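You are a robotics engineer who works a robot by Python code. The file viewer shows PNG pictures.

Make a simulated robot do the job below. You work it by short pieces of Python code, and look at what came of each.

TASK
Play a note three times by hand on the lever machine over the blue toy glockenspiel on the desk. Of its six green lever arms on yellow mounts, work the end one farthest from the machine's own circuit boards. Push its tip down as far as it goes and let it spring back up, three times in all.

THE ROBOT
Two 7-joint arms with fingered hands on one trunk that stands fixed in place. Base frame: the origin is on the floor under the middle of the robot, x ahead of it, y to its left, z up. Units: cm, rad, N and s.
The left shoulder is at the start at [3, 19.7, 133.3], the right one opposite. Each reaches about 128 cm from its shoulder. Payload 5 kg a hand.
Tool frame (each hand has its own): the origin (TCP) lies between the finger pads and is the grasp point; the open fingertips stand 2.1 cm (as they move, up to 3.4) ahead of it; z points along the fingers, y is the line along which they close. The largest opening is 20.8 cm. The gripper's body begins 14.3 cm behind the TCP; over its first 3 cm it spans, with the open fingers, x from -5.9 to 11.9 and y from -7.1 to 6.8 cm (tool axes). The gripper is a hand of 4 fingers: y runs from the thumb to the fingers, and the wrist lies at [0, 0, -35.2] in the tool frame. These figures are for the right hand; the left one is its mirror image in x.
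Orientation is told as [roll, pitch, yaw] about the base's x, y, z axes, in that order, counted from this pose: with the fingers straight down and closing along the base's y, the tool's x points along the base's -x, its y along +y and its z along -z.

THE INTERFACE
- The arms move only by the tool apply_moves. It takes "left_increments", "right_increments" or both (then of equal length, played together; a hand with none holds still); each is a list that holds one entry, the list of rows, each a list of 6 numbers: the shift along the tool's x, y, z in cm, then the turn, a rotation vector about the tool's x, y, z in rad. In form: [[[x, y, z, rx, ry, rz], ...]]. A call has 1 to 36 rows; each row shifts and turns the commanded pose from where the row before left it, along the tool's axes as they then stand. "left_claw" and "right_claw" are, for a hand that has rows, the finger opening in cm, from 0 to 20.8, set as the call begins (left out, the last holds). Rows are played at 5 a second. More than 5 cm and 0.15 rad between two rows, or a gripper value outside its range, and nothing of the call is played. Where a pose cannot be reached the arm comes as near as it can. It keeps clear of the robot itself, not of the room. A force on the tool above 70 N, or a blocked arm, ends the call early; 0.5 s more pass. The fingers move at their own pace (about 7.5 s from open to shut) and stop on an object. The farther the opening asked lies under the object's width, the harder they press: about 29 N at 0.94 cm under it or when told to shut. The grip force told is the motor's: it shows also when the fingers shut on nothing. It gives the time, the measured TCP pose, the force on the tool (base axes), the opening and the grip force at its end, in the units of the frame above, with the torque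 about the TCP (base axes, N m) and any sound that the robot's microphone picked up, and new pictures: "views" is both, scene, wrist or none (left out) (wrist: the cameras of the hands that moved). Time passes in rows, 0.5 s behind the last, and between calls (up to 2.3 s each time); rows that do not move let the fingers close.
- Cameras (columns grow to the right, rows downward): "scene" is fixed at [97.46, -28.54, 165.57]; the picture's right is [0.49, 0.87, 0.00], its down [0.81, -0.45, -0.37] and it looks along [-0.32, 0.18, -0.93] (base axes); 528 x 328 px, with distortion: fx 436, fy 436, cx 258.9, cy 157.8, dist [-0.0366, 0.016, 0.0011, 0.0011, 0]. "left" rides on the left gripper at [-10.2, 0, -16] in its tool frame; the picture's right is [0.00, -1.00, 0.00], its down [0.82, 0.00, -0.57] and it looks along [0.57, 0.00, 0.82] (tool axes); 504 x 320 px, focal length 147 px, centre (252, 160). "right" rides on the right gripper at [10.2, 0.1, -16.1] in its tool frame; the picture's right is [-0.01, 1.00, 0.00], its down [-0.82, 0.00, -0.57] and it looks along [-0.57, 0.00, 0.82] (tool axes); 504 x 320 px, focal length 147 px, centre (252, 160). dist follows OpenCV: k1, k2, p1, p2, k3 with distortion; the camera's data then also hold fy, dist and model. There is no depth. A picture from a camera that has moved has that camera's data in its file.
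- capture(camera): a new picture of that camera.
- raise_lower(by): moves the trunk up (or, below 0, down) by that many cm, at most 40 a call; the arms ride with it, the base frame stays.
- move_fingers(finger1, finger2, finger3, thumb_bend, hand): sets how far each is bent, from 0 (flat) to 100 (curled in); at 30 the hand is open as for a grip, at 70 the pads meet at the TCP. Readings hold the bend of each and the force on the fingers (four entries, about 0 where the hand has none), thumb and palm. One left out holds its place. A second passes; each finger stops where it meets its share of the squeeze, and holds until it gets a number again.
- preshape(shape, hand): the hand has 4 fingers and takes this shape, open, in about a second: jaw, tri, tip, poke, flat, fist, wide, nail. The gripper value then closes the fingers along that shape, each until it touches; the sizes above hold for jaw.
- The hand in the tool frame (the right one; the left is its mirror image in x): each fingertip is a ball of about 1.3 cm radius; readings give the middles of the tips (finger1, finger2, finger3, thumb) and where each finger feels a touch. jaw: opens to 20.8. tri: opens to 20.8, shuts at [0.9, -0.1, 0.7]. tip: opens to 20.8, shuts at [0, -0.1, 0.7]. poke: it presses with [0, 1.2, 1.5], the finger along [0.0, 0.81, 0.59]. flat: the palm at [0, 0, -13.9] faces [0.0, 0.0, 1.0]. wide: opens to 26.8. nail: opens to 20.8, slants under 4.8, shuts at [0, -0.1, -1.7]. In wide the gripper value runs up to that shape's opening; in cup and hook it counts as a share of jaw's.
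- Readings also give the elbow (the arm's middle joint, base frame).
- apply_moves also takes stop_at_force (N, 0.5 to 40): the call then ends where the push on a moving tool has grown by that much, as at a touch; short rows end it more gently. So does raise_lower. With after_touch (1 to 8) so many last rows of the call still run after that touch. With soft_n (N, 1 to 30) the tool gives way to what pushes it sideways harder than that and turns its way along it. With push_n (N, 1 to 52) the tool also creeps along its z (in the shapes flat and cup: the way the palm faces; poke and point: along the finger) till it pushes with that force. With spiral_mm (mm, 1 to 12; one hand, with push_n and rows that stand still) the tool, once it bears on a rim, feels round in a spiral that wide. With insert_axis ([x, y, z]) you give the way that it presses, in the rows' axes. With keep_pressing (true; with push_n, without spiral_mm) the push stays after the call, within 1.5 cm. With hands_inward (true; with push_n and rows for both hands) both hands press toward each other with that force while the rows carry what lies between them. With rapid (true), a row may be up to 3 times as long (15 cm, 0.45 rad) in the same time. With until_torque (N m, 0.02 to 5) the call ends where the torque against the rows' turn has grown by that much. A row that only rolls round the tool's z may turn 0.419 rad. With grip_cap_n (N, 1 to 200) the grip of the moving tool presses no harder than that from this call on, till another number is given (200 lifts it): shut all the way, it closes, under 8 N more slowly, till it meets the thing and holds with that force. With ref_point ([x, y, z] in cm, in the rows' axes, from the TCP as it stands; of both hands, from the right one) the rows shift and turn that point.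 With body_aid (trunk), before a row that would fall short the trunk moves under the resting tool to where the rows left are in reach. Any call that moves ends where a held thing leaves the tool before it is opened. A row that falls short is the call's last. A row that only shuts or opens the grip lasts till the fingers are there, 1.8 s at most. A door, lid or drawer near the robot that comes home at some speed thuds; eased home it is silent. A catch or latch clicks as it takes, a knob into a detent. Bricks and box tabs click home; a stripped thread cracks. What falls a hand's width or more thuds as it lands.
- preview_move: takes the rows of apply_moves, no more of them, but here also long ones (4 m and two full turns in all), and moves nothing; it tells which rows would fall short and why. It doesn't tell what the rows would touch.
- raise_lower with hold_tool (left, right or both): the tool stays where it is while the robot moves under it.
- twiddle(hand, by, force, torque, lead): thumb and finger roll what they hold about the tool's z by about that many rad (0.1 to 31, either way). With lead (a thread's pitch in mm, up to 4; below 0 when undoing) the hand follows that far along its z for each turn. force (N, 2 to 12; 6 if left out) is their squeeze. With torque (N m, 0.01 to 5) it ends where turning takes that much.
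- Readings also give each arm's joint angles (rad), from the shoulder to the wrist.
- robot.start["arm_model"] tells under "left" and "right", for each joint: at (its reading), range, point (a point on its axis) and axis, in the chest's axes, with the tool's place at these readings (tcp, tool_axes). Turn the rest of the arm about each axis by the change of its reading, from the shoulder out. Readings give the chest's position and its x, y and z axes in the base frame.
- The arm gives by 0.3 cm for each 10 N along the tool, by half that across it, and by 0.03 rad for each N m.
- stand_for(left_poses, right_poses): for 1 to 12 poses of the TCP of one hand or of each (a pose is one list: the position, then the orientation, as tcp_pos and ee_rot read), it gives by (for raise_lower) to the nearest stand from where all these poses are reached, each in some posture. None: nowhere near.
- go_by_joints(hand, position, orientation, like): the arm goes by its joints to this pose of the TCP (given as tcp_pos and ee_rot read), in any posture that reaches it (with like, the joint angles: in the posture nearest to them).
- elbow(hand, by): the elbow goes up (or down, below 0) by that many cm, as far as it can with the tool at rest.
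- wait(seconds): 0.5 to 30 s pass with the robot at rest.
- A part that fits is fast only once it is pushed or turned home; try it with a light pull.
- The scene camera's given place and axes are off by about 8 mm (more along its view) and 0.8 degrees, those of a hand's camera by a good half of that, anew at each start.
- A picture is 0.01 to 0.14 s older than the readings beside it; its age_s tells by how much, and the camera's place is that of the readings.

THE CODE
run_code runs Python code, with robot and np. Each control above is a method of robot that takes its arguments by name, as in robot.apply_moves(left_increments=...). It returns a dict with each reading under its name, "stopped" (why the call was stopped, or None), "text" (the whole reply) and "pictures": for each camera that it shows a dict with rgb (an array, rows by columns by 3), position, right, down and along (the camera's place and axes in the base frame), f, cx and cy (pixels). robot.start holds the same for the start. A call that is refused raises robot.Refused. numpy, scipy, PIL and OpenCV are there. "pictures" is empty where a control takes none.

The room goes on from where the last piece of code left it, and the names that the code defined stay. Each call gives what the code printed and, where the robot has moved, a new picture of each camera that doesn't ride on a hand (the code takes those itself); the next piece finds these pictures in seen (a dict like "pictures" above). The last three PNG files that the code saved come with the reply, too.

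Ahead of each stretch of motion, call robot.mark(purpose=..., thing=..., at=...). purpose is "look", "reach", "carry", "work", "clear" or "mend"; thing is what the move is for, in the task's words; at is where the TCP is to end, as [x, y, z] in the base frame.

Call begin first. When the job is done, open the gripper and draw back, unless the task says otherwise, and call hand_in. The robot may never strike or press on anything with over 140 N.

Request:
begin()

```text
The code runs in /workdir/runs/start0.
time: 0.0
left_tcp_pos: [76.04, 12.85, 106.71]
left_ee_rot: [-0.001, 0.0, 0.0]
left_wrist_force: [-0.3, 0.1, -0.2]
left_torque: [0.03, 0.01, 0.0]
left_finger_gap: 20.78
left_grip_force: 0.0
left_shape: jaw
left_bend: [30.0, 30.0, 30.0, 30.0]
left_finger forces: [0.1, 0.0, 0.1, 0.0, 0.0, 0.1]
left_fingertips: [[-3.74, 11.68, 0.88], [-0.02, 11.63, 0.83], [3.65, 11.65, 0.79], [0.04, -12.02, 0.66]]
left_joint angles: [-0.284, 0.785, -0.237, 1.496, -0.227, 0.923, 1.824]
left_elbow: [38.61, 21.26, 165.31]
right_tcp_pos: [67.59, -38.28, 105.87]
right_ee_rot: [0.002, 0.002, 0.0]
right_wrist_force: [-0.3, 0.5, 0.0]
right_torque: [-0.03, -0.01, 0.0]
right_finger_gap: 20.8
right_grip_force: 0.1
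right_shape: jaw
right_bend: [30.0, 30.0, 30.0, 30.0]
right_finger forces: [0.0, 0.0, 0.0, 0.0, 0.0, 0.0]
right_fingertips: [[3.74, 11.58, 0.95], [0.02, 11.55, 0.85], [-3.75, 11.71, 0.94], [-0.01, -11.84, 0.63]]
right_joint angles: [0.093, 0.553, -0.18, 1.702, -0.333, 0.833, -1.595]
right_elbow: [31.59, -36.28, 168.23]
trunk travel left (down, up): [-18.5, 30.5]
chest position: [0.57, -0.1, 133.23]
chest axes: [[1.0, -0.0002, -0.0044], [0.0002, 1.0, 0.0008], [0.0044, -0.0008, 1.0]]
at 0 s; pictures: scene
```

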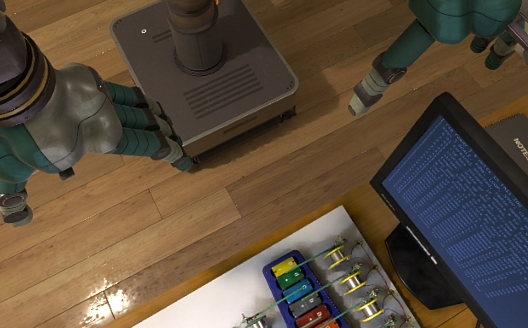

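```python
from PIL import Image
import cv2
print(robot.start.keys())
pics={}
for c in ['scene','left','right']:
    r=robot.capture(camera=c)
    p=r['pictures'][c]
    pics[c]=p
    print(c,{k:v for k,v in p.items() if k!='rgb'})
    im=Image.fromarray(p['rgb']); im=im.resize((im.width*3,im.height*3),Image.LANCZOS); im.save(f'{c}0.png')
print(robot.start['arm_model'])
```

```text
dict_keys(['stopped', 'text', 'time', 'left_tcp_pos', 'left_ee_rot', 'left_wrist_force', 'left_torque', 'left_finger_gap', 'left_grip_force', 'left_shape', 'left_bend', 'left_finger forces', 'left_fingertips', 'left_joint angles', 'left_elbow', 'right_tcp_pos', 'right_ee_rot', 'right_wrist_force', 'right_torque', 'right_finger_gap', 'right_grip_force', 'right_shape', 'right_bend', 'right_finger forces', 'right_fingertips', 'right_joint angles', 'right_elbow', 'trunk travel left (down, up)', 'chest position', 'chest axes', 'pictures', 'arm_model'])
scene {'position': array([ 97.46, -28.54, 165.57]), 'right': array([0.4894, 0.872 , 0.    ]), 'down': array([ 0.8095, -0.4543, -0.3719]), 'along': array([-0.3243,  0.182 , -0.9283]), 'f': 436.0, 'cx': 258.9, 'cy': 157.8, 'fy': 436.0, 'dist': array([-0.0366,  0.016 ,  0.0011,  0.0011,  0.    ]), 'model': 'radial', 'age_s': 0.032}
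left {'position': array([ 86.32,  12.99, 122.68]), 'right': array([ 3.6e-03, -1.0e+00,  3.0e-04]), 'down': array([-0.8202, -0.0028,  0.572 ]), 'along': array([-0.572 , -0.0022, -0.8202]), 'f': 147.3, 'cx': 252.0, 'cy': 160.0, 'age_s': 0.025}
right {'position': array([ 57.43, -38.45, 122.  ]), 'right': array([0.0065, 1.    , 0.0022]), 'down': array([ 0.8212, -0.0066,  0.5706]), 'along': array([ 0.5706, -0.0019, -0.8212]), 'f': 147.3, 'cx': 252.0, 'cy': 160.0, 'age_s': 0.016}
{'left': {'at': [-0.28466, 0.78522, -0.23806, 1.49645, -0.22724, 0.92276, 1.82352], 'range': [[-2.25147, 2.25147], [-1.46608, 2.05949], [-2.56563, 2.56563], [0.03491, 2.56563], [-2.86234, 2.86234], [-2.00713, 2.00713], [-3.00197, 3.00197]], 'point': [[2.48, 13.68, -16.55], [2.41, 19.8, 0.17], [12.1, 20.61, 10.72], [37.86, 21.63, 32.53], [51.5, 19.11, 27.47], [74.83, 13.11, 9.54], [74.89, 13.1, 2.54]], 'axis': [[-0.0041, 0.3437, 0.9391], [0.2822, 0.9013, -0.3286], [-0.6753, -0.0567, -0.7354], [0.1135, 0.9772, -0.1796], [-0.777, 0.2, 0.597], [0.2501, 0.9682, 0.0012], [-0.0084, 0.0009, 1.0]], 'slides': [False, False, False, False, False, False, False], 'tcp': [75.13, 13.07, -25.67], 'tool_axes': [[-1.0, 0.0001, -0.0084], [0.0001, 1.0, -0.0009], [0.0084, -0.0009, -1.0]]}, 'right': {'at': [0.09268, 0.55397, -0.17942, 1.70135, -0.33301, 0.83217, -1.59471], 'range': [[-2.25147, 2.25147], [-1.46608, 2.05949], [-2.56563, 2.56563], [0.03491, 2.56563], [-2.86234, 2.86234], [-2.00713, 2.00713], [-3.00197, 3.00197]], 'point': [[2.48, -13.49, -16.53], [2.41, -19.58, 0.2], [9.88, -24.41, 11.46], [30.84, -35.95, 35.29], [44.04, -37.69, 28.89], [66.4, -38.23, 8.85], [66.45, -38.24, 1.85]], 'axis': [[0.0042, 0.3421, -0.9397], [0.091, 0.9356, 0.3411], [0.5204, -0.3367, 0.7848], [0.2411, 0.9395, 0.2433], [0.7445, -0.0182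, -0.6674], [0.0242, 0.9997, -0.0003], [0.0078, -0.0004, -1.0]], 'slides': [False, False, False, False, False, False, False], 'tcp': [66.67, -38.25, -26.37], 'tool_axes': [[-1.0, 0.0002, -0.0078], [0.0002, 1.0, -0.0004], [0.0078, -0.0004, -1.0]]}}
at 0 s; pictures: scene0.png, left0.png, right0.png
```

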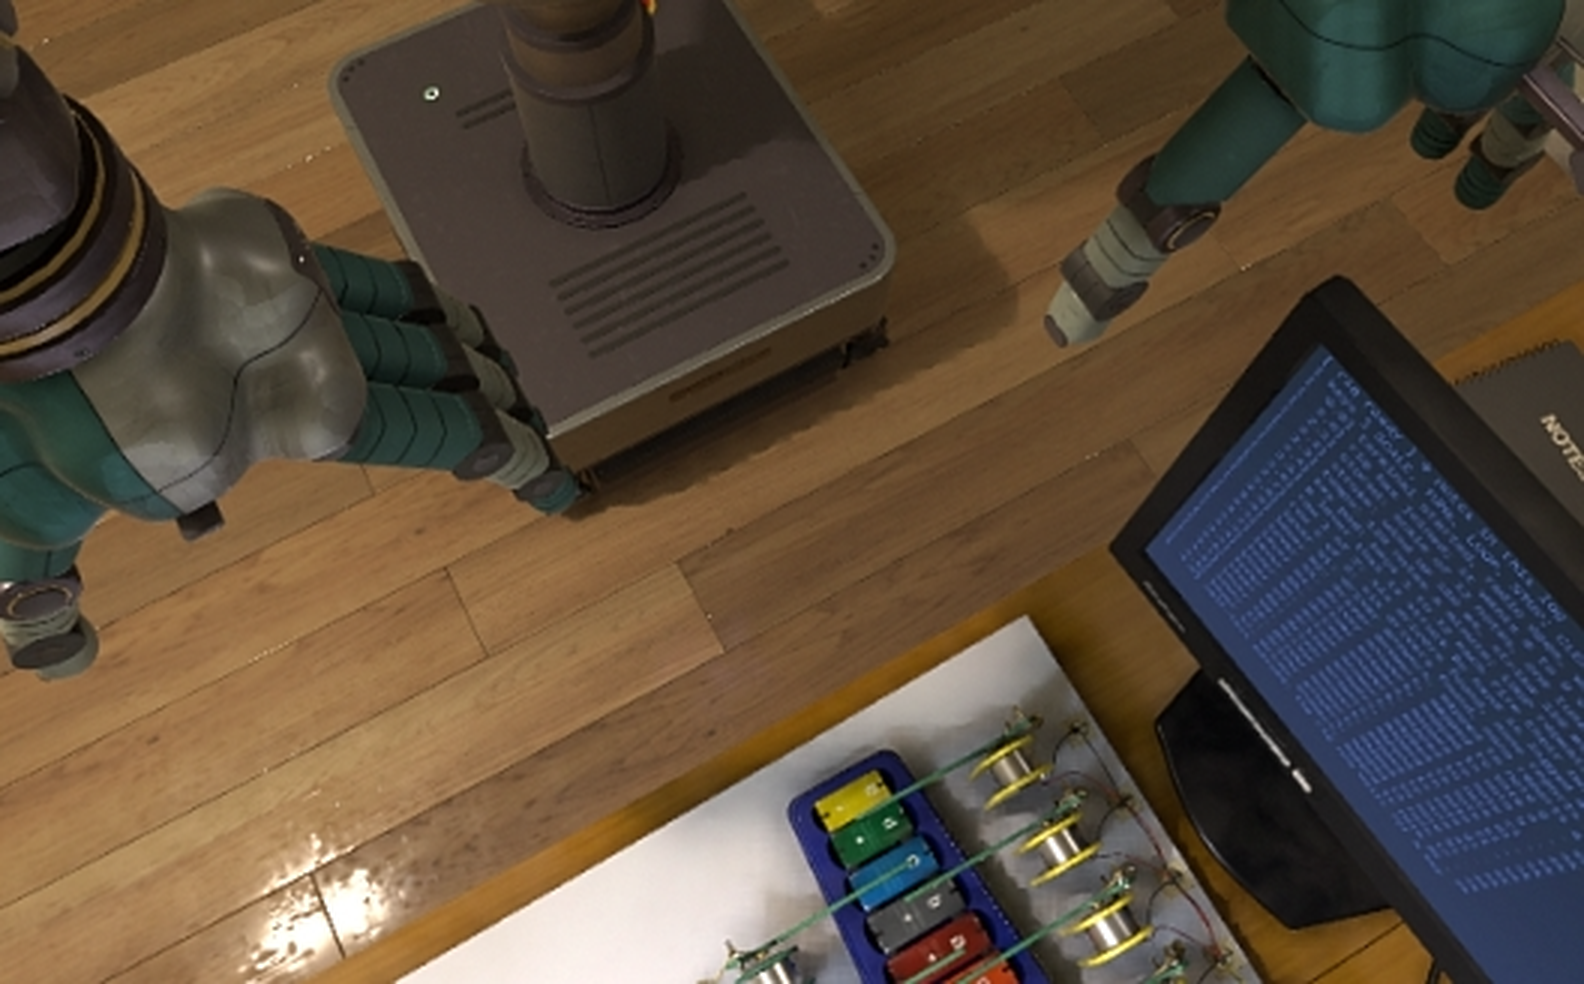

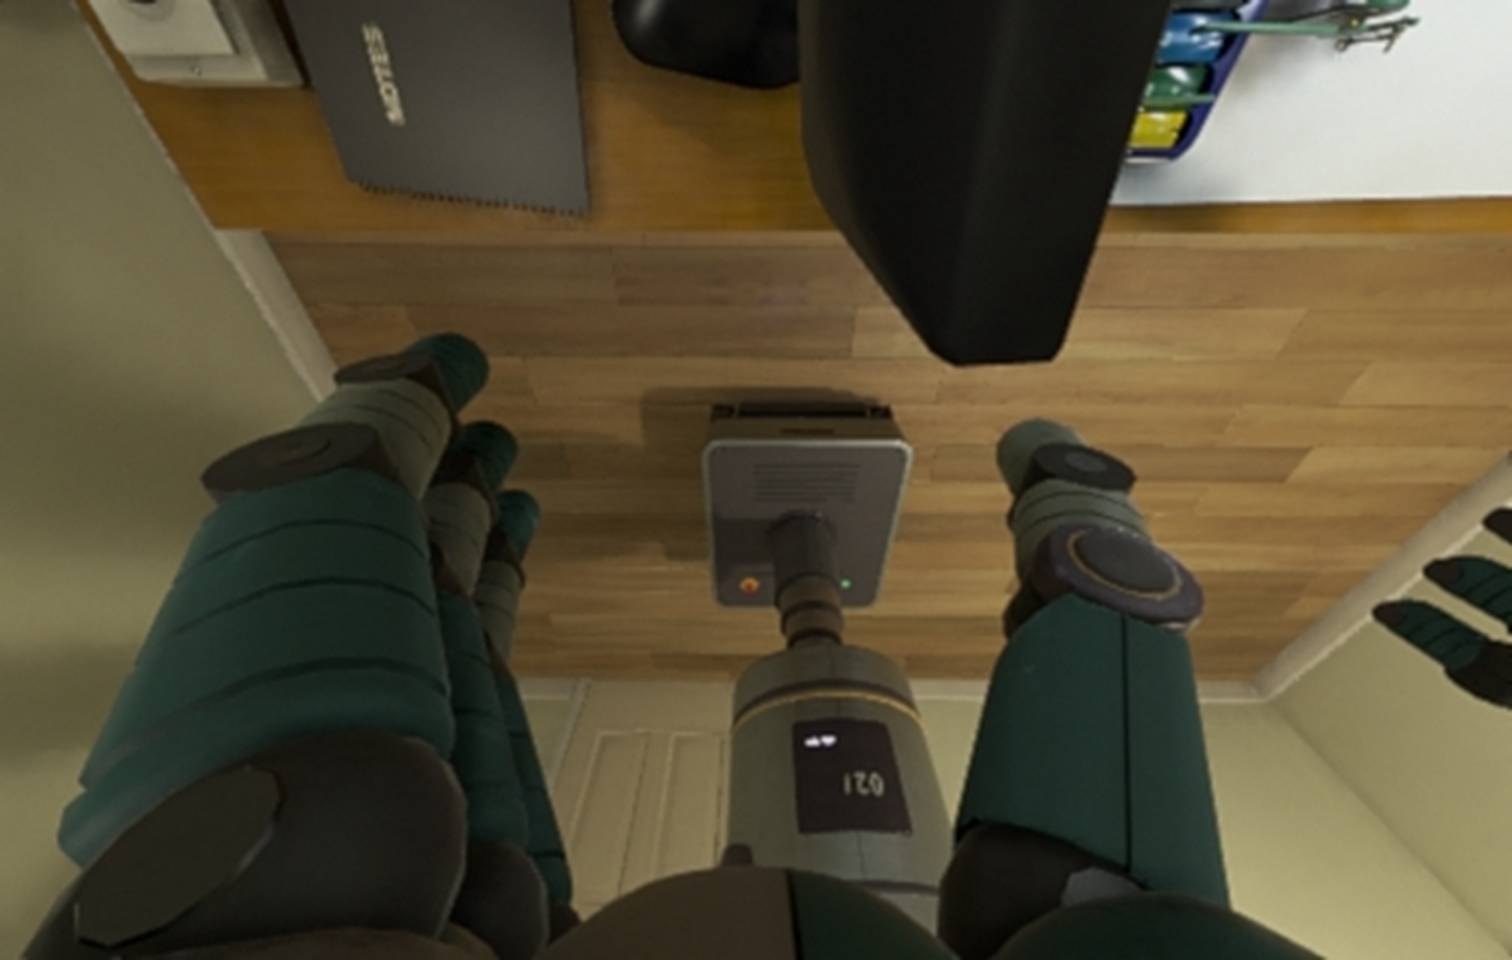

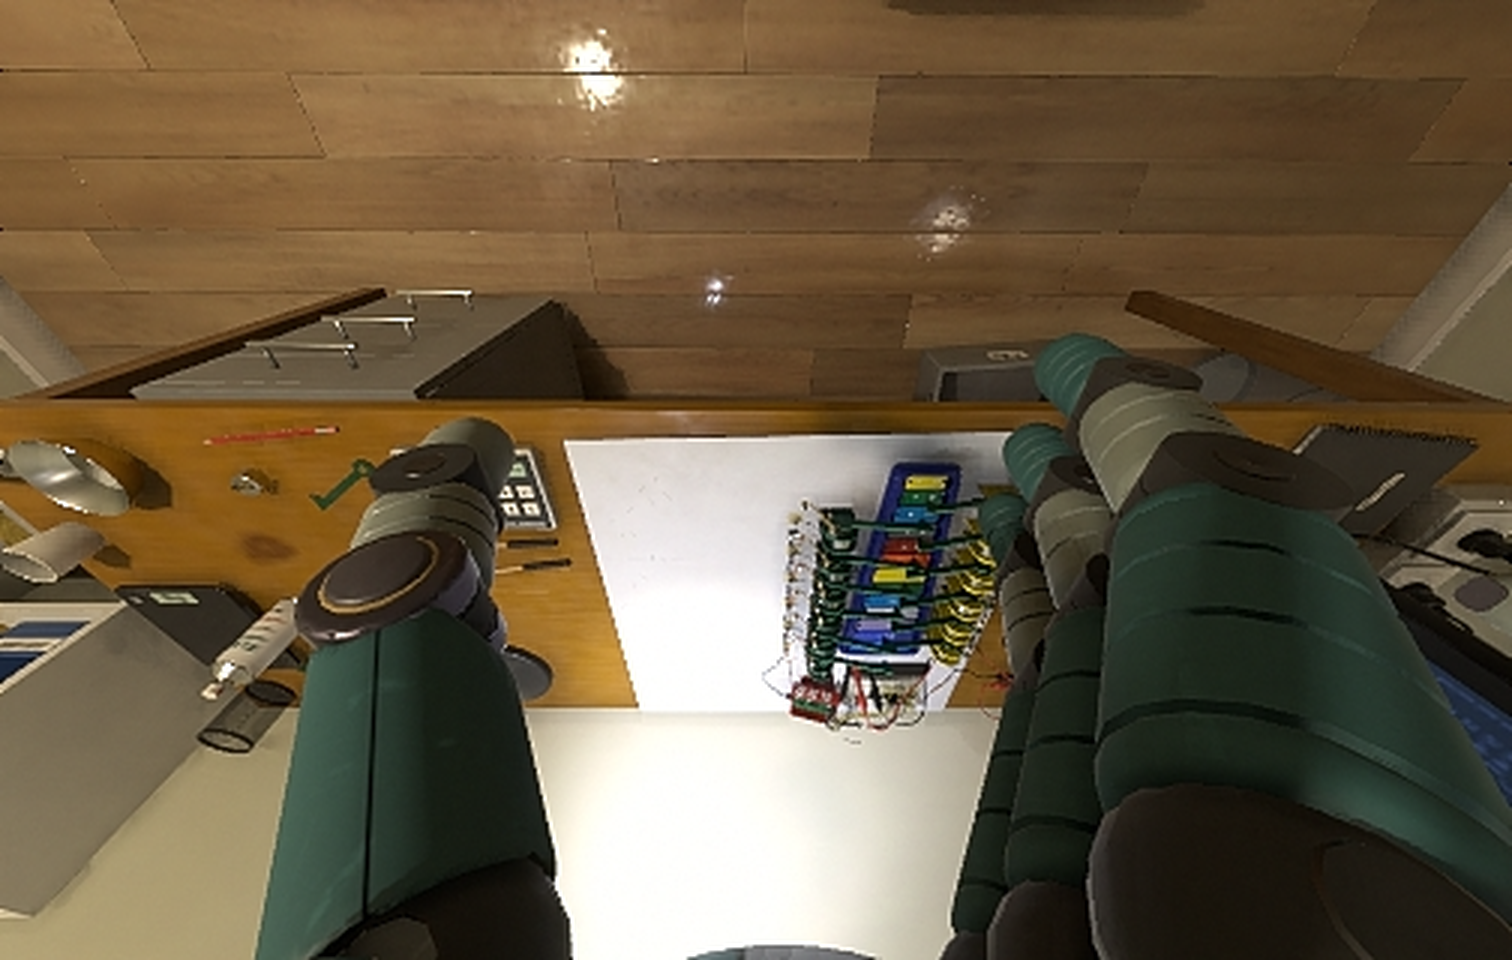

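```python
def crop(p,box,s,name):
    im=Image.fromarray(p['rgb'] if isinstance(p,dict) else p).crop(box); im=im.resize((im.width*s,im.height*s),Image.BICUBIC); im.save(name)
def avg(c,n=8):
    ims=[]
    for i in range(n):
        p=robot.capture(camera=c)['pictures'][c]; ims.append(p['rgb'].astype(float))
    p=dict(p); p['rgb']=np.clip(np.mean(ims,0),0,255).astype(np.uint8); return p
A={c:avg(c) for c in ['scene','left','right']}
crop(A['scene'],(240,220,400,328),9,'a.png')
crop(A['right'],(250,135,350,255),9,'b.png')
crop(A['left'],(360,0,490,80),10,'c.png')
```

```text
at 0 s; pictures: a.png, b.png, c.png
```

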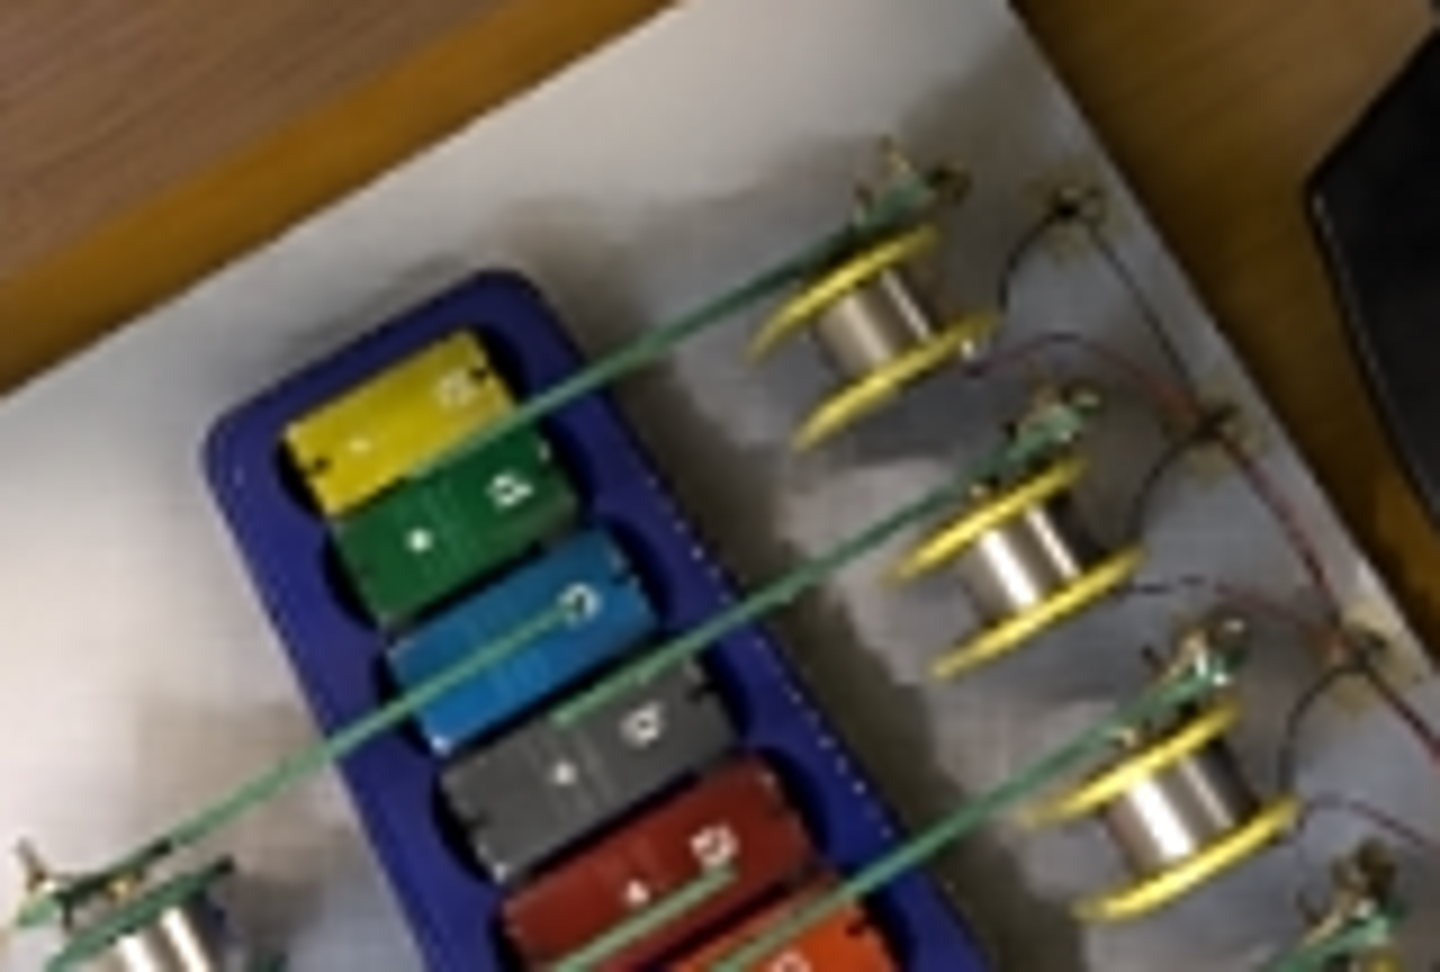

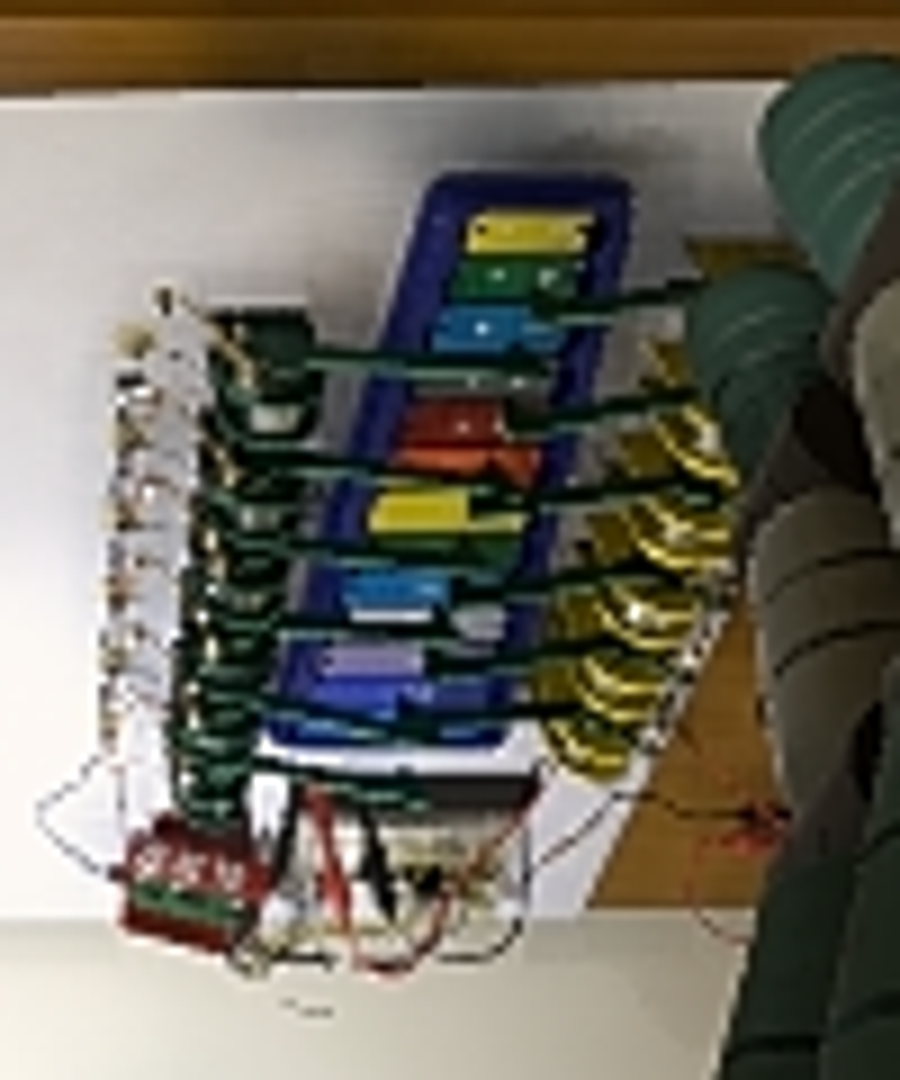

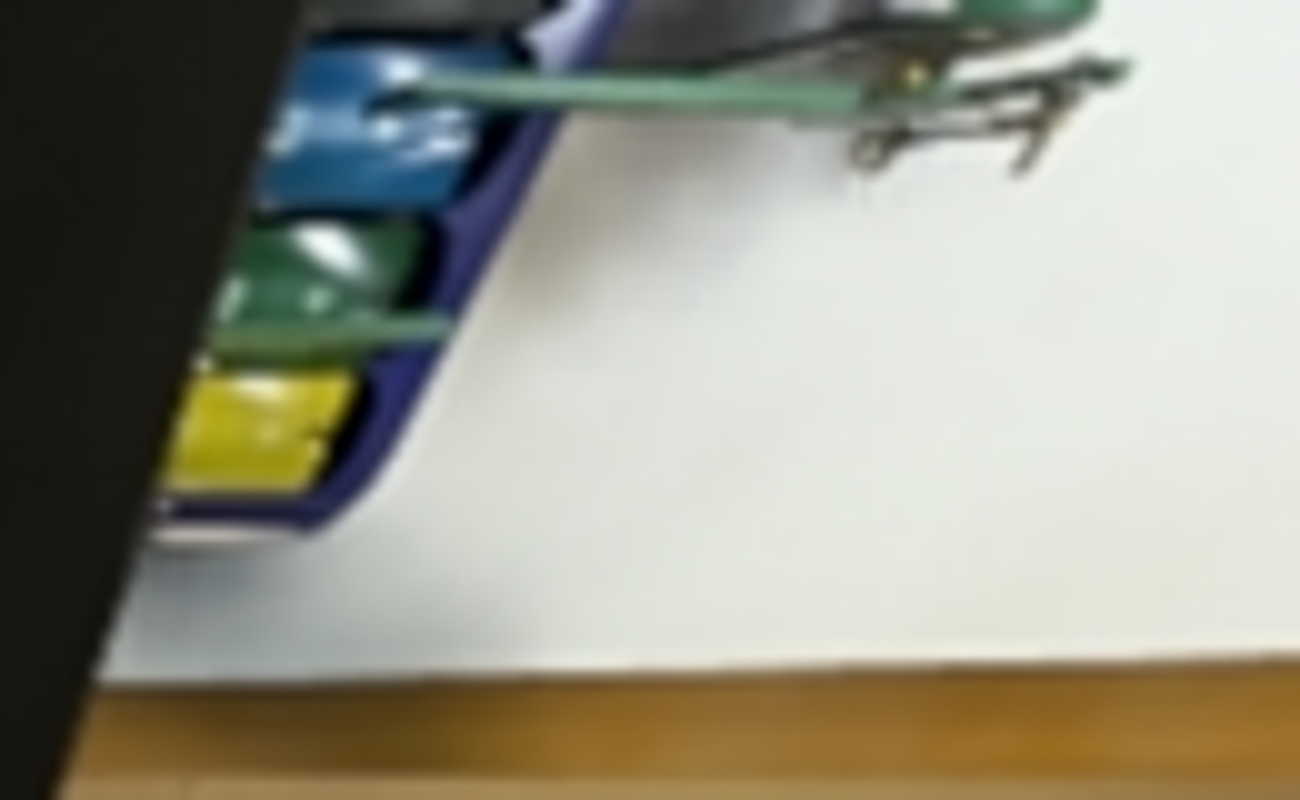

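```python
def ray(p,u,v):
    # u,v: edge-based pixel coords
    x=(u-p['cx'])/p['f']; y=(v-p['cy'])/p.get('fy',p['f'])
    if 'dist' in p:
        K=np.array([[p['f'],0,p['cx']],[0,p['fy'],p['cy']],[0,0,1]])
        x,y=cv2.undistortPoints(np.array([[[u,v]]],float),K,p['dist'])[0,0]
    d=p['along']+x*p['right']+y*p['down']
    return np.array(p['position']),d/np.linalg.norm(d)
def proj(p,X):
    d=np.array(X,float)-p['position']; x=d@p['right']/(d@p['along']); y=d@p['down']/(d@p['along'])
    if 'dist' in p:
        k1,k2,p1,p2,k3=p['dist']; r2=x*x+y*y; s=1+k1*r2+k2*r2*r2
        x,y=x*s+2*p1*x*y+p2*(r2+2*x*x), y*s+p1*(r2+2*y*y)+2*p2*x*y
    return np.array([p['cx']+p['f']*x,p['cy']+p['f']*y])
def tri(obs):
    M=np.zeros((3,3));b=np.zeros(3)
    for p,u,v in obs:
        o,d=ray(p,u,v);P=np.eye(3)-np.outer(d,d);M+=P;b+=P@o
    X=np.linalg.solve(M,b)
    return X.round(2),[(proj(p,X)-[u,v]).round(1).tolist() for p,u,v in obs]
S=lambda x,y:(A['scene'],240+x/9,220+y/9)
Rr=lambda x,y:(A['right'],250+x/9,135+y/9)
L=lambda x,y:(A['left'],360+x/10,y/10)
print('tip',tri([S(405,475),Rr(535,305),L(450,327)]))
print('tip S,L',tri([S(405,475),L(450,327)]))
print('tip S,R',tri([S(405,475),Rr(535,305)]))
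print('tip green-mount 1',tri([S(572,607),Rr(552,362),L(400,85)]))
print('tip yellow 2',tri([S(553,720),Rr(505,420)]))
print('yellow bar near-right corner',tri([S(283,432),Rr(472,213),L(310,490)]))
print('yellow bar far-right corner',tri([S(330,515),Rr(465,250),L(360,372)]))
print('yellow bar near-left corner',tri([S(470,330),Rr(594,213)]))
S3=lambda x,y:(A['scene'],x/3,y/3);R3=lambda x,y:(A['right'],x/3,y/3);L3=lambda x,y:(A['left'],x/3,y/3)
print('monitor top near corner front',tri([S3(1305,297),L3(1055,360)]))
print('monitor top near corner back',tri([S3(1340,275),L3(955,364)]))
def onz(o,z):
    a,d=ray(*o); return (a+d*(z-a[2])/d[2]).round(2)
for z in (72,74,76):
    print(z,'board corner',onz(S3(1028,615),z),'edge',onz(S3(400,982),z),onz(R3(900,433),z),onz(L3(1300,202),z))
```

```text
tip (array([ 90.4 , -18.94,  81.51]), [[0.0, -2.6], [-1.9, 2.0], [-3.7, 1.9]])
tip S,L (array([ 90.76, -19.24,  81.87]), [[-0.3, -0.3], [0.1, -0.5]])
tip S,R (array([ 90.49, -18.54,  80.48]), [[1.8, -2.5], [-1.7, 0.4]])
tip green-mount 1 (array([ 94.39, -16.96,  80.08]), [[0.7, -2.8], [-1.9, 1.5], [-2.8, 1.7]])
tip yellow 2 (array([ 96.34, -18.53,  80.83]), [[1.5, -2.0], [-1.3, 0.3]])
yellow bar near-right corner (array([ 88.08, -20.51,  77.85]), [[-0.3, -1.9], [-1.0, 1.0], [-1.3, 0.1]])
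yellow bar far-right corner (array([ 90.15, -20.47,  77.76]), [[-0.1, -1.8], [-1.2, 1.2], [-2.1, 0.9]])
yellow bar near-left corner (array([ 88.26, -15.43,  77.24]), [[1.2, -1.9], [-1.3, 0.3]])
monitor top near corner front (array([ 83.35,   6.8 , 113.74]), [[-0.6, -1.3], [0.9, -3.3]])
monitor top near corner back (array([ 83.26,   8.88, 113.82]), [[-0.6, -1.1], [0.6, -2.9]])
72 board corner [83.69  0.49 72.  ] edge [ 84.43 -50.25  72.  ] [ 84.97 -20.03  72.  ] [ 84.1  -39.92  72.  ]
74 board corner [83.99 -0.13 74.  ] edge [ 84.71 -49.78  74.  ] [ 83.87 -20.76  74.  ] [ 84.19 -37.83  74.  ]
76 board corner [84.28 -0.76 76.  ] edge [ 84.99 -49.32  76.  ] [ 82.77 -21.5   76.  ] [ 84.28 -35.74  76.  ]
at 0 s; pictures: none, as the robot has not moved
```

```python
robot.mark(purpose="reach",thing="tip of the end green lever arm on a yellow mount, farthest from the circuit boards",at=[90.3,-19.0,86.0])
r=robot.preshape(shape='poke',hand='right')
print(r['text'])
B={c:avg(c,4) for c in ['scene','left','right']}
crop(B['right'],(0,0,504,320),3,'b.png')
crop(B['scene'],(0,0,528,328),3,'a.png')
```

```text
time: 1.6
left_tcp_pos: [75.95, 12.9, 106.67]
left_ee_rot: [0.001, 0.002, 0.0]
left_wrist_force: [-0.8, -0.3, 0.1]
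left_torque: [0.04, 0.02, -0.03]
left_finger_gap: 20.78
left_grip_force: 0.1
left_shape: jaw
left_bend: [30.0, 30.0, 30.0, 30.0]
left_finger forces: [0.0, 0.1, 0.0, 0.1, 0.1, 0.0]
left_fingertips: [[-3.74, 11.68, 0.88], [-0.02, 11.63, 0.83], [3.65, 11.65, 0.79], [0.04, -12.02, 0.66]]
left_joint angles: [-0.286, 0.785, -0.239, 1.497, -0.227, 0.925, 1.824]
left_elbow: [38.61, 21.26, 165.31]
right_tcp_pos: [67.6, -38.24, 105.9]
right_ee_rot: [0.003, 0.002, 0.0]
right_wrist_force: [0.6, -0.2, 0.6]
right_torque: [0.0, 0.02, 0.02]
right_finger_gap: 0.01
right_grip_force: 0.0
right_shape: poke
right_bend: [81.0, 78.0, 81.0, 35.0]
right_finger forces: [0.0, 0.1, 0.0, 0.0, 0.1, 0.0]
right_fingertips: [[3.7, 1.57, -5.14], [-0.04, 2.05, -4.55], [-3.69, 1.61, -5.08], [-0.04, 0.07, 0.44]]
right_joint angles: [0.094, 0.553, -0.178, 1.7, -0.332, 0.834, -1.597]
right_elbow: [31.59, -36.28, 168.23]
trunk travel left (down, up): [-18.5, 30.5]
chest position: [0.56, -0.11, 133.23]
chest axes: [[1.0, 0.0, -0.0044], [0.0, 1.0, 0.0009], [0.0044, -0.0009, 1.0]]
at 2 s; pictures: scene, b.png, a.png
```

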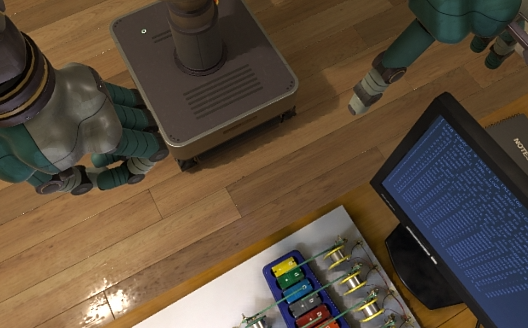

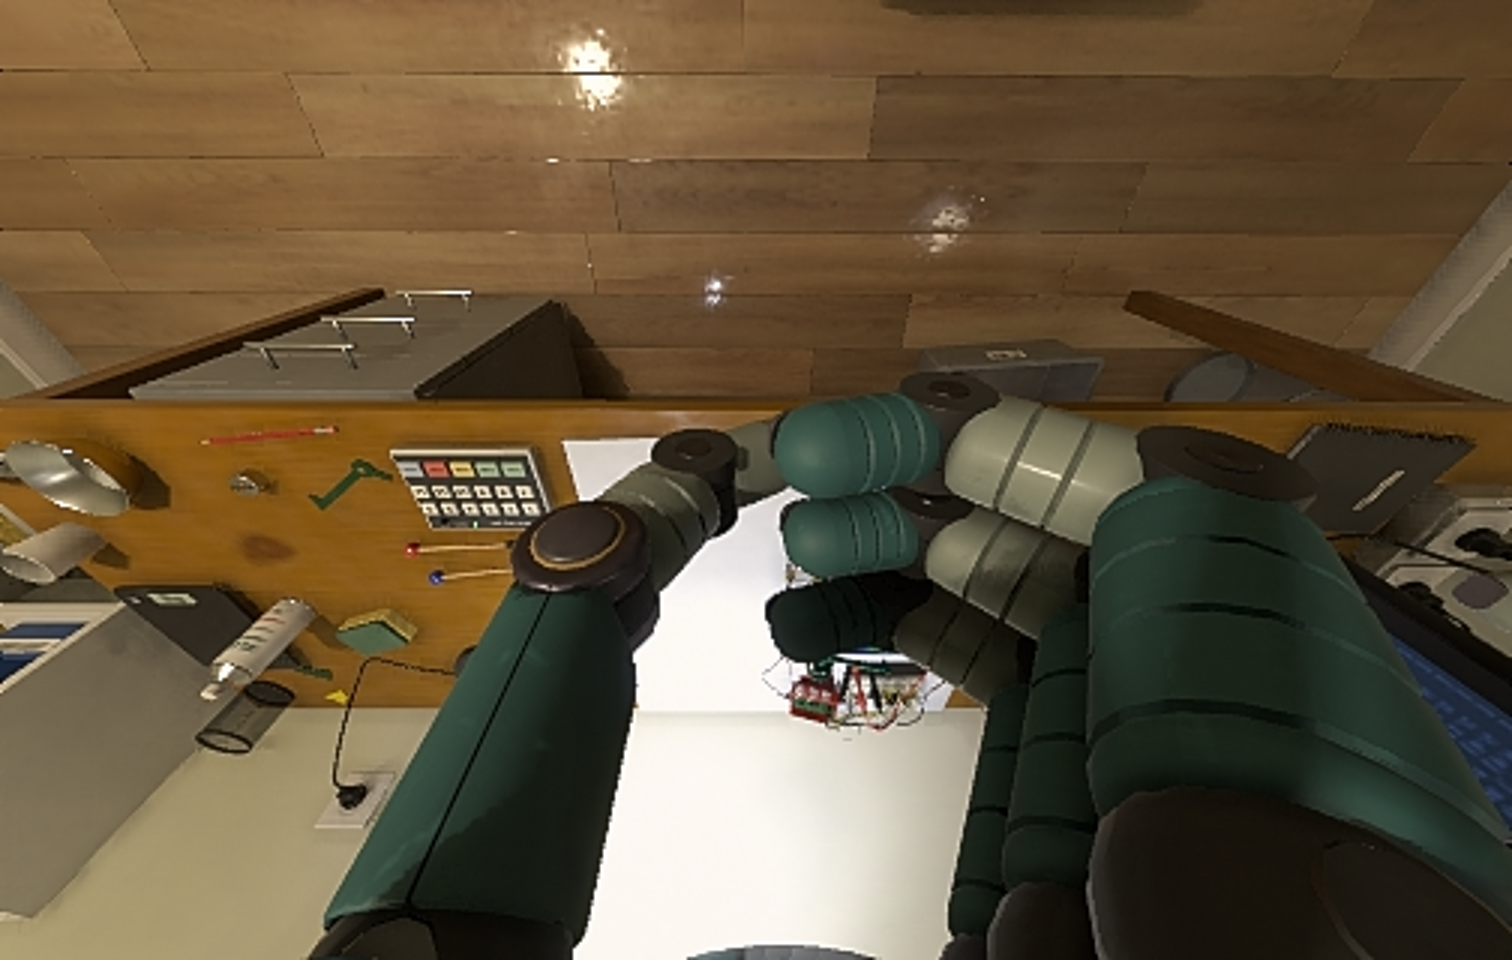

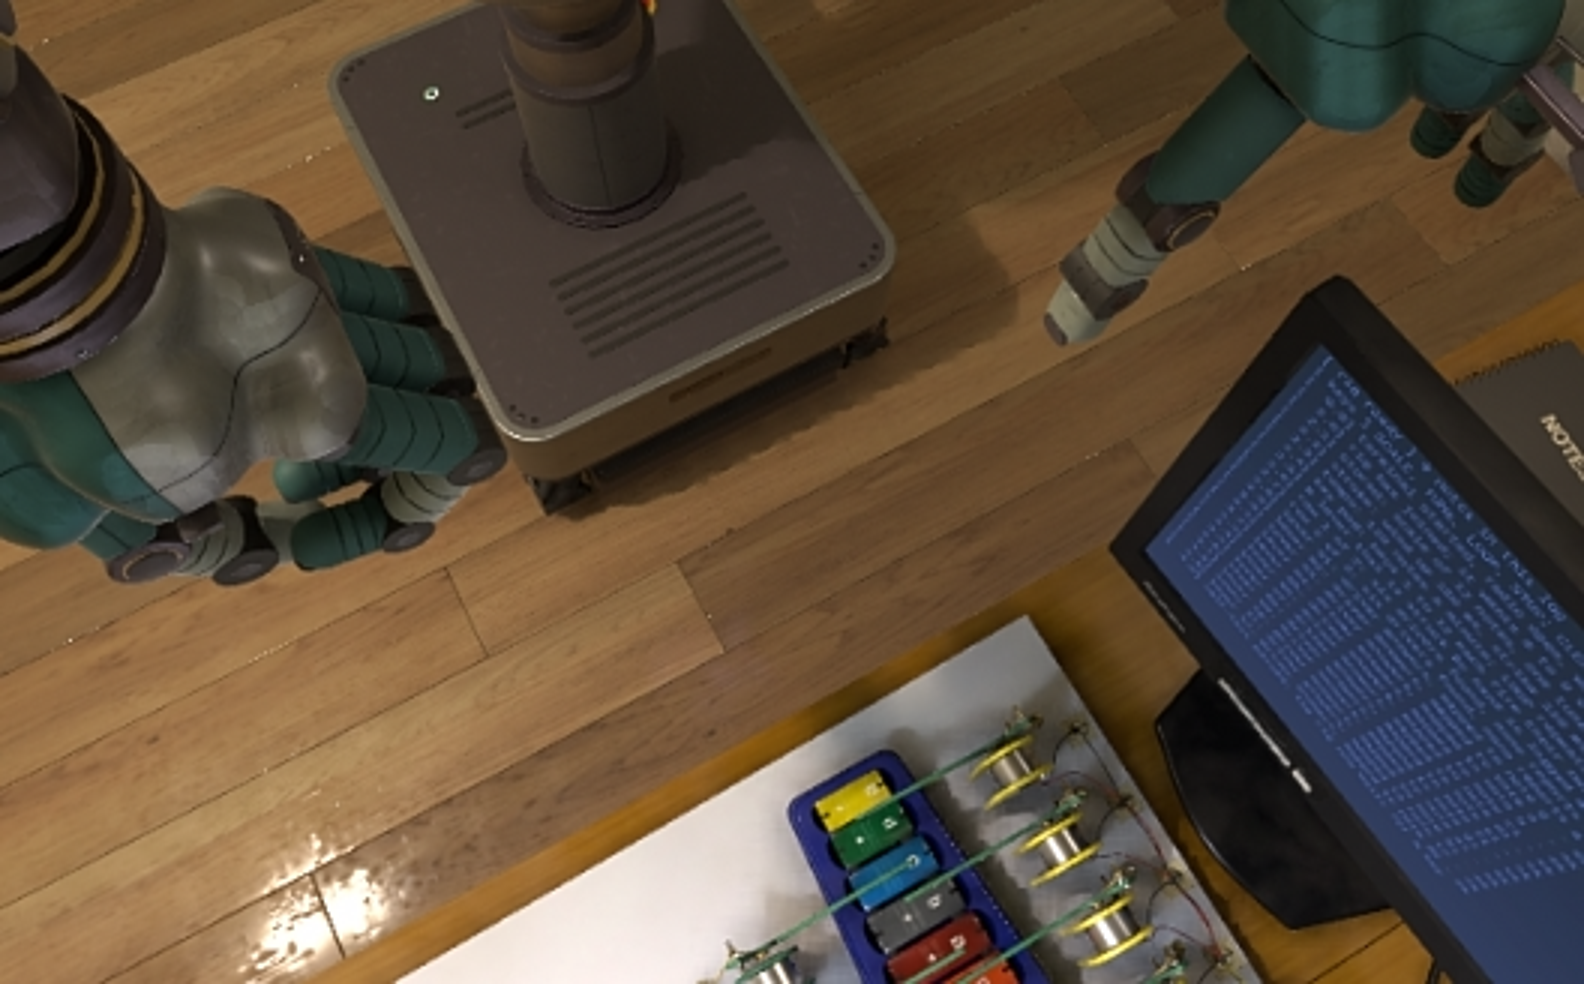

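```python
from scipy.spatial.transform import Rotation as Rot
R0=np.diag([-1.,1,-1])
def Rof(e): return Rot.from_euler('xyz',e).as_matrix()@R0
last=r
Rt=Rof(r['right_ee_rot']);pt=np.array(r['right_tcp_pos'])
def tool_on_x(u,v,x):
    o,d=ray(B['right'],u,v); o=Rt.T@(o-pt); d=Rt.T@d
    return (o+d*(x-o[0])/d[0]).round(2)
print('cam in tool',Rt.T@(B['right']['position']-pt))
print('f1 tip',tool_on_x(828/3,447/3,3.7))
print('f1 distal joint',tool_on_x(945/3,388/3,5.0),tool_on_x(935/3,371/3,5.0))
print('f1 mid joint',tool_on_x(1215/3,455/3,5.1),tool_on_x(1190/3,426/3,5.1))
print('thumb distal joint',tool_on_x(697/3,447/3,1.4),tool_on_x(697/3,429/3,1.4))
print('thumb mid joint',tool_on_x(578/3,538/3,1.6),tool_on_x(578/3,502/3,1.6))
for z in (79,81,83):
    print(z,'tip',onz(S(405,475),z),'mid',onz(S(640,350),z),'pivot',onz(S(880,215),z),'end',onz(S(925,180),z),'spool',onz(S(870,320),z))
def rows_to(p0,R0_,wps):
    rows=[];p=np.array(p0,float);R=R0_
    for q,Q in wps:
        rows.append(list(R.T@(np.array(q)-p))+list(Rot.from_matrix(R.T@Q).as_rotvec())); p=np.array(q,float);R=Q
    return [[[float(x) for x in w] for w in rows]]
for e in ([0,-0.3,0],[0,-0.3,0.3],[0,0,0]):
    print(e,Rof(e)[:,2].round(2))
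    print(robot.preview_move(right_increments=rows_to(pt,Rt,[([88.5,-19,91],Rof(e)),([90.4,-18.5,80],Rof(e))]))['text'])
```

```text
cam in tool [ 10.1722397   -0.16167006 -16.11024526]
f1 tip [ 3.7   1.87 -5.2 ]
f1 distal joint [ 5.    5.29 -4.09] [ 5.    5.45 -2.76]
f1 mid joint [ 5.1   9.71 -8.  ] [ 5.1  10.23 -6.68]
thumb distal joint [ 1.4  -2.5  -1.26] [ 1.4  -2.66  0.21]
thumb mid joint [ 1.6  -5.31 -6.67] [ 1.6  -5.87 -4.98]
79 tip [ 90.61 -18.91  79.  ] mid [ 90.83 -13.09  79.  ] pivot [90.93 -6.93 79.  ] end [90.77 -5.63 79.  ] spool [92.75 -8.37 79.  ]
81 tip [ 90.77 -19.13  81.  ] mid [ 90.98 -13.45  81.  ] pivot [91.08 -7.42 81.  ] end [90.92 -6.16 81.  ] spool [92.86 -8.84 81.  ]
83 tip [ 90.93 -19.35  83.  ] mid [ 91.14 -13.81  83.  ] pivot [91.23 -7.92 83.  ] end [91.08 -6.69 83.  ] spool [92.96 -9.3  83.  ]
[0, -0.3, 0] [ 0.3   0.   -0.96]
every row is in reach
right fingertips at the last pose, as now bent (base frame): [[85.3, -17.0, 84.0], [89.0, -16.6, 84.5], [92.4, -17.0, 86.2], [90.5, -18.6, 79.8]]
[0, -0.3, 0.3] [ 0.28  0.09 -0.96]
every row is in reach
right fingertips at the last pose, as now bent (base frame): [[85.1, -18.6, 84.0], [88.5, -17.1, 84.5], [91.8, -16.5, 86.2], [90.4, -18.5, 79.8]]
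[0, 0, 0] [ 0.  0. -1.]
every row is in reach
right fingertips at the last pose, as now bent (base frame): [[86.6, -17.0, 85.3], [90.3, -16.6, 84.7], [94.0, -17.0, 85.3], [90.4, -18.6, 79.8]]
at 2 s; pictures: scene
```

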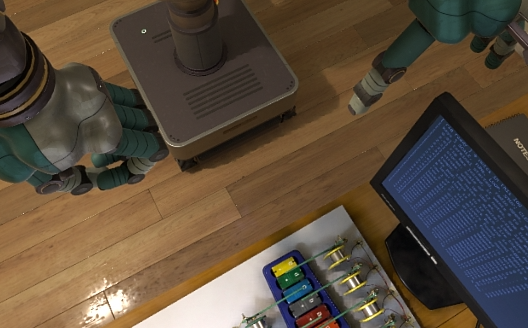

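```python
from scipy.spatial.transform import Slerp
def path(p0,Ra,p1,Rb,n):
    sl=Slerp([0,1],Rot.from_matrix([Ra,Rb])); w=[]
    for i in range(1,n+1):
        t=i/n; s=t*t*(3-2*t)
        w.append((np.array(p0)+(np.array(p1)-np.array(p0))*s,sl(s).as_matrix()))
    return w
Rw=Rof([0,-0.25,0])
cmd=np.array([90.4,-18.6,90.0])
rows=rows_to(pt,Rt,path(pt,Rt,cmd,Rw,14))
print(np.abs(np.array(rows[0])).max(0))
r=robot.apply_moves(right_increments=rows)
def show(r):
    print(r['stopped'],{k:v for k,v in r.items() if k.startswith('right') or k in('time',) or 'sound' in k})
show(r); rC=r
C={c:avg(c,6) for c in ['scene','left','right']}
crop(C['right'],(0,0,504,320),3,'b.png')
crop(C['right'],(200,70,360,170),9,'a.png')
crop(C['left'],(340,0,504,100),9,'c.png')
```

```text
[2.25042743e+00 2.08720789e+00 1.98220749e+00 3.17550763e-04
 2.68163064e-02 4.02244897e-05]
None {'time': 5.7, 'right_tcp_pos': [90.3, -18.68, 90.31], 'right_ee_rot': [-0.002, -0.25, -0.002], 'right_wrist_force': [-0.3, -0.4, 0.0], 'right_torque': [-0.04, -0.02, -0.03], 'right_finger_gap': 0.01, 'right_grip_force': 0.0, 'right_shape': 'poke', 'right_bend': [81.0, 80.0, 81.0, 34.0], 'right_finger forces': [0.1, 0.0, 0.0, 0.1, 0.1, 0.0], 'right_fingertips': [[3.64, 1.8, -5.39], [-0.03, 1.82, -5.21], [-3.69, 1.83, -5.27], [-0.01, 0.03, 0.56]], 'right_joint angles': [-0.079, 1.061, -0.176, 1.302, -0.37, 0.555, -1.309], 'right_elbow': [46.72, -23.84, 152.23], "right joints allow a turn about the tool's z of": [5.236, -2.094]}
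at 6 s; pictures: scene, b.png, a.png, c.png
```

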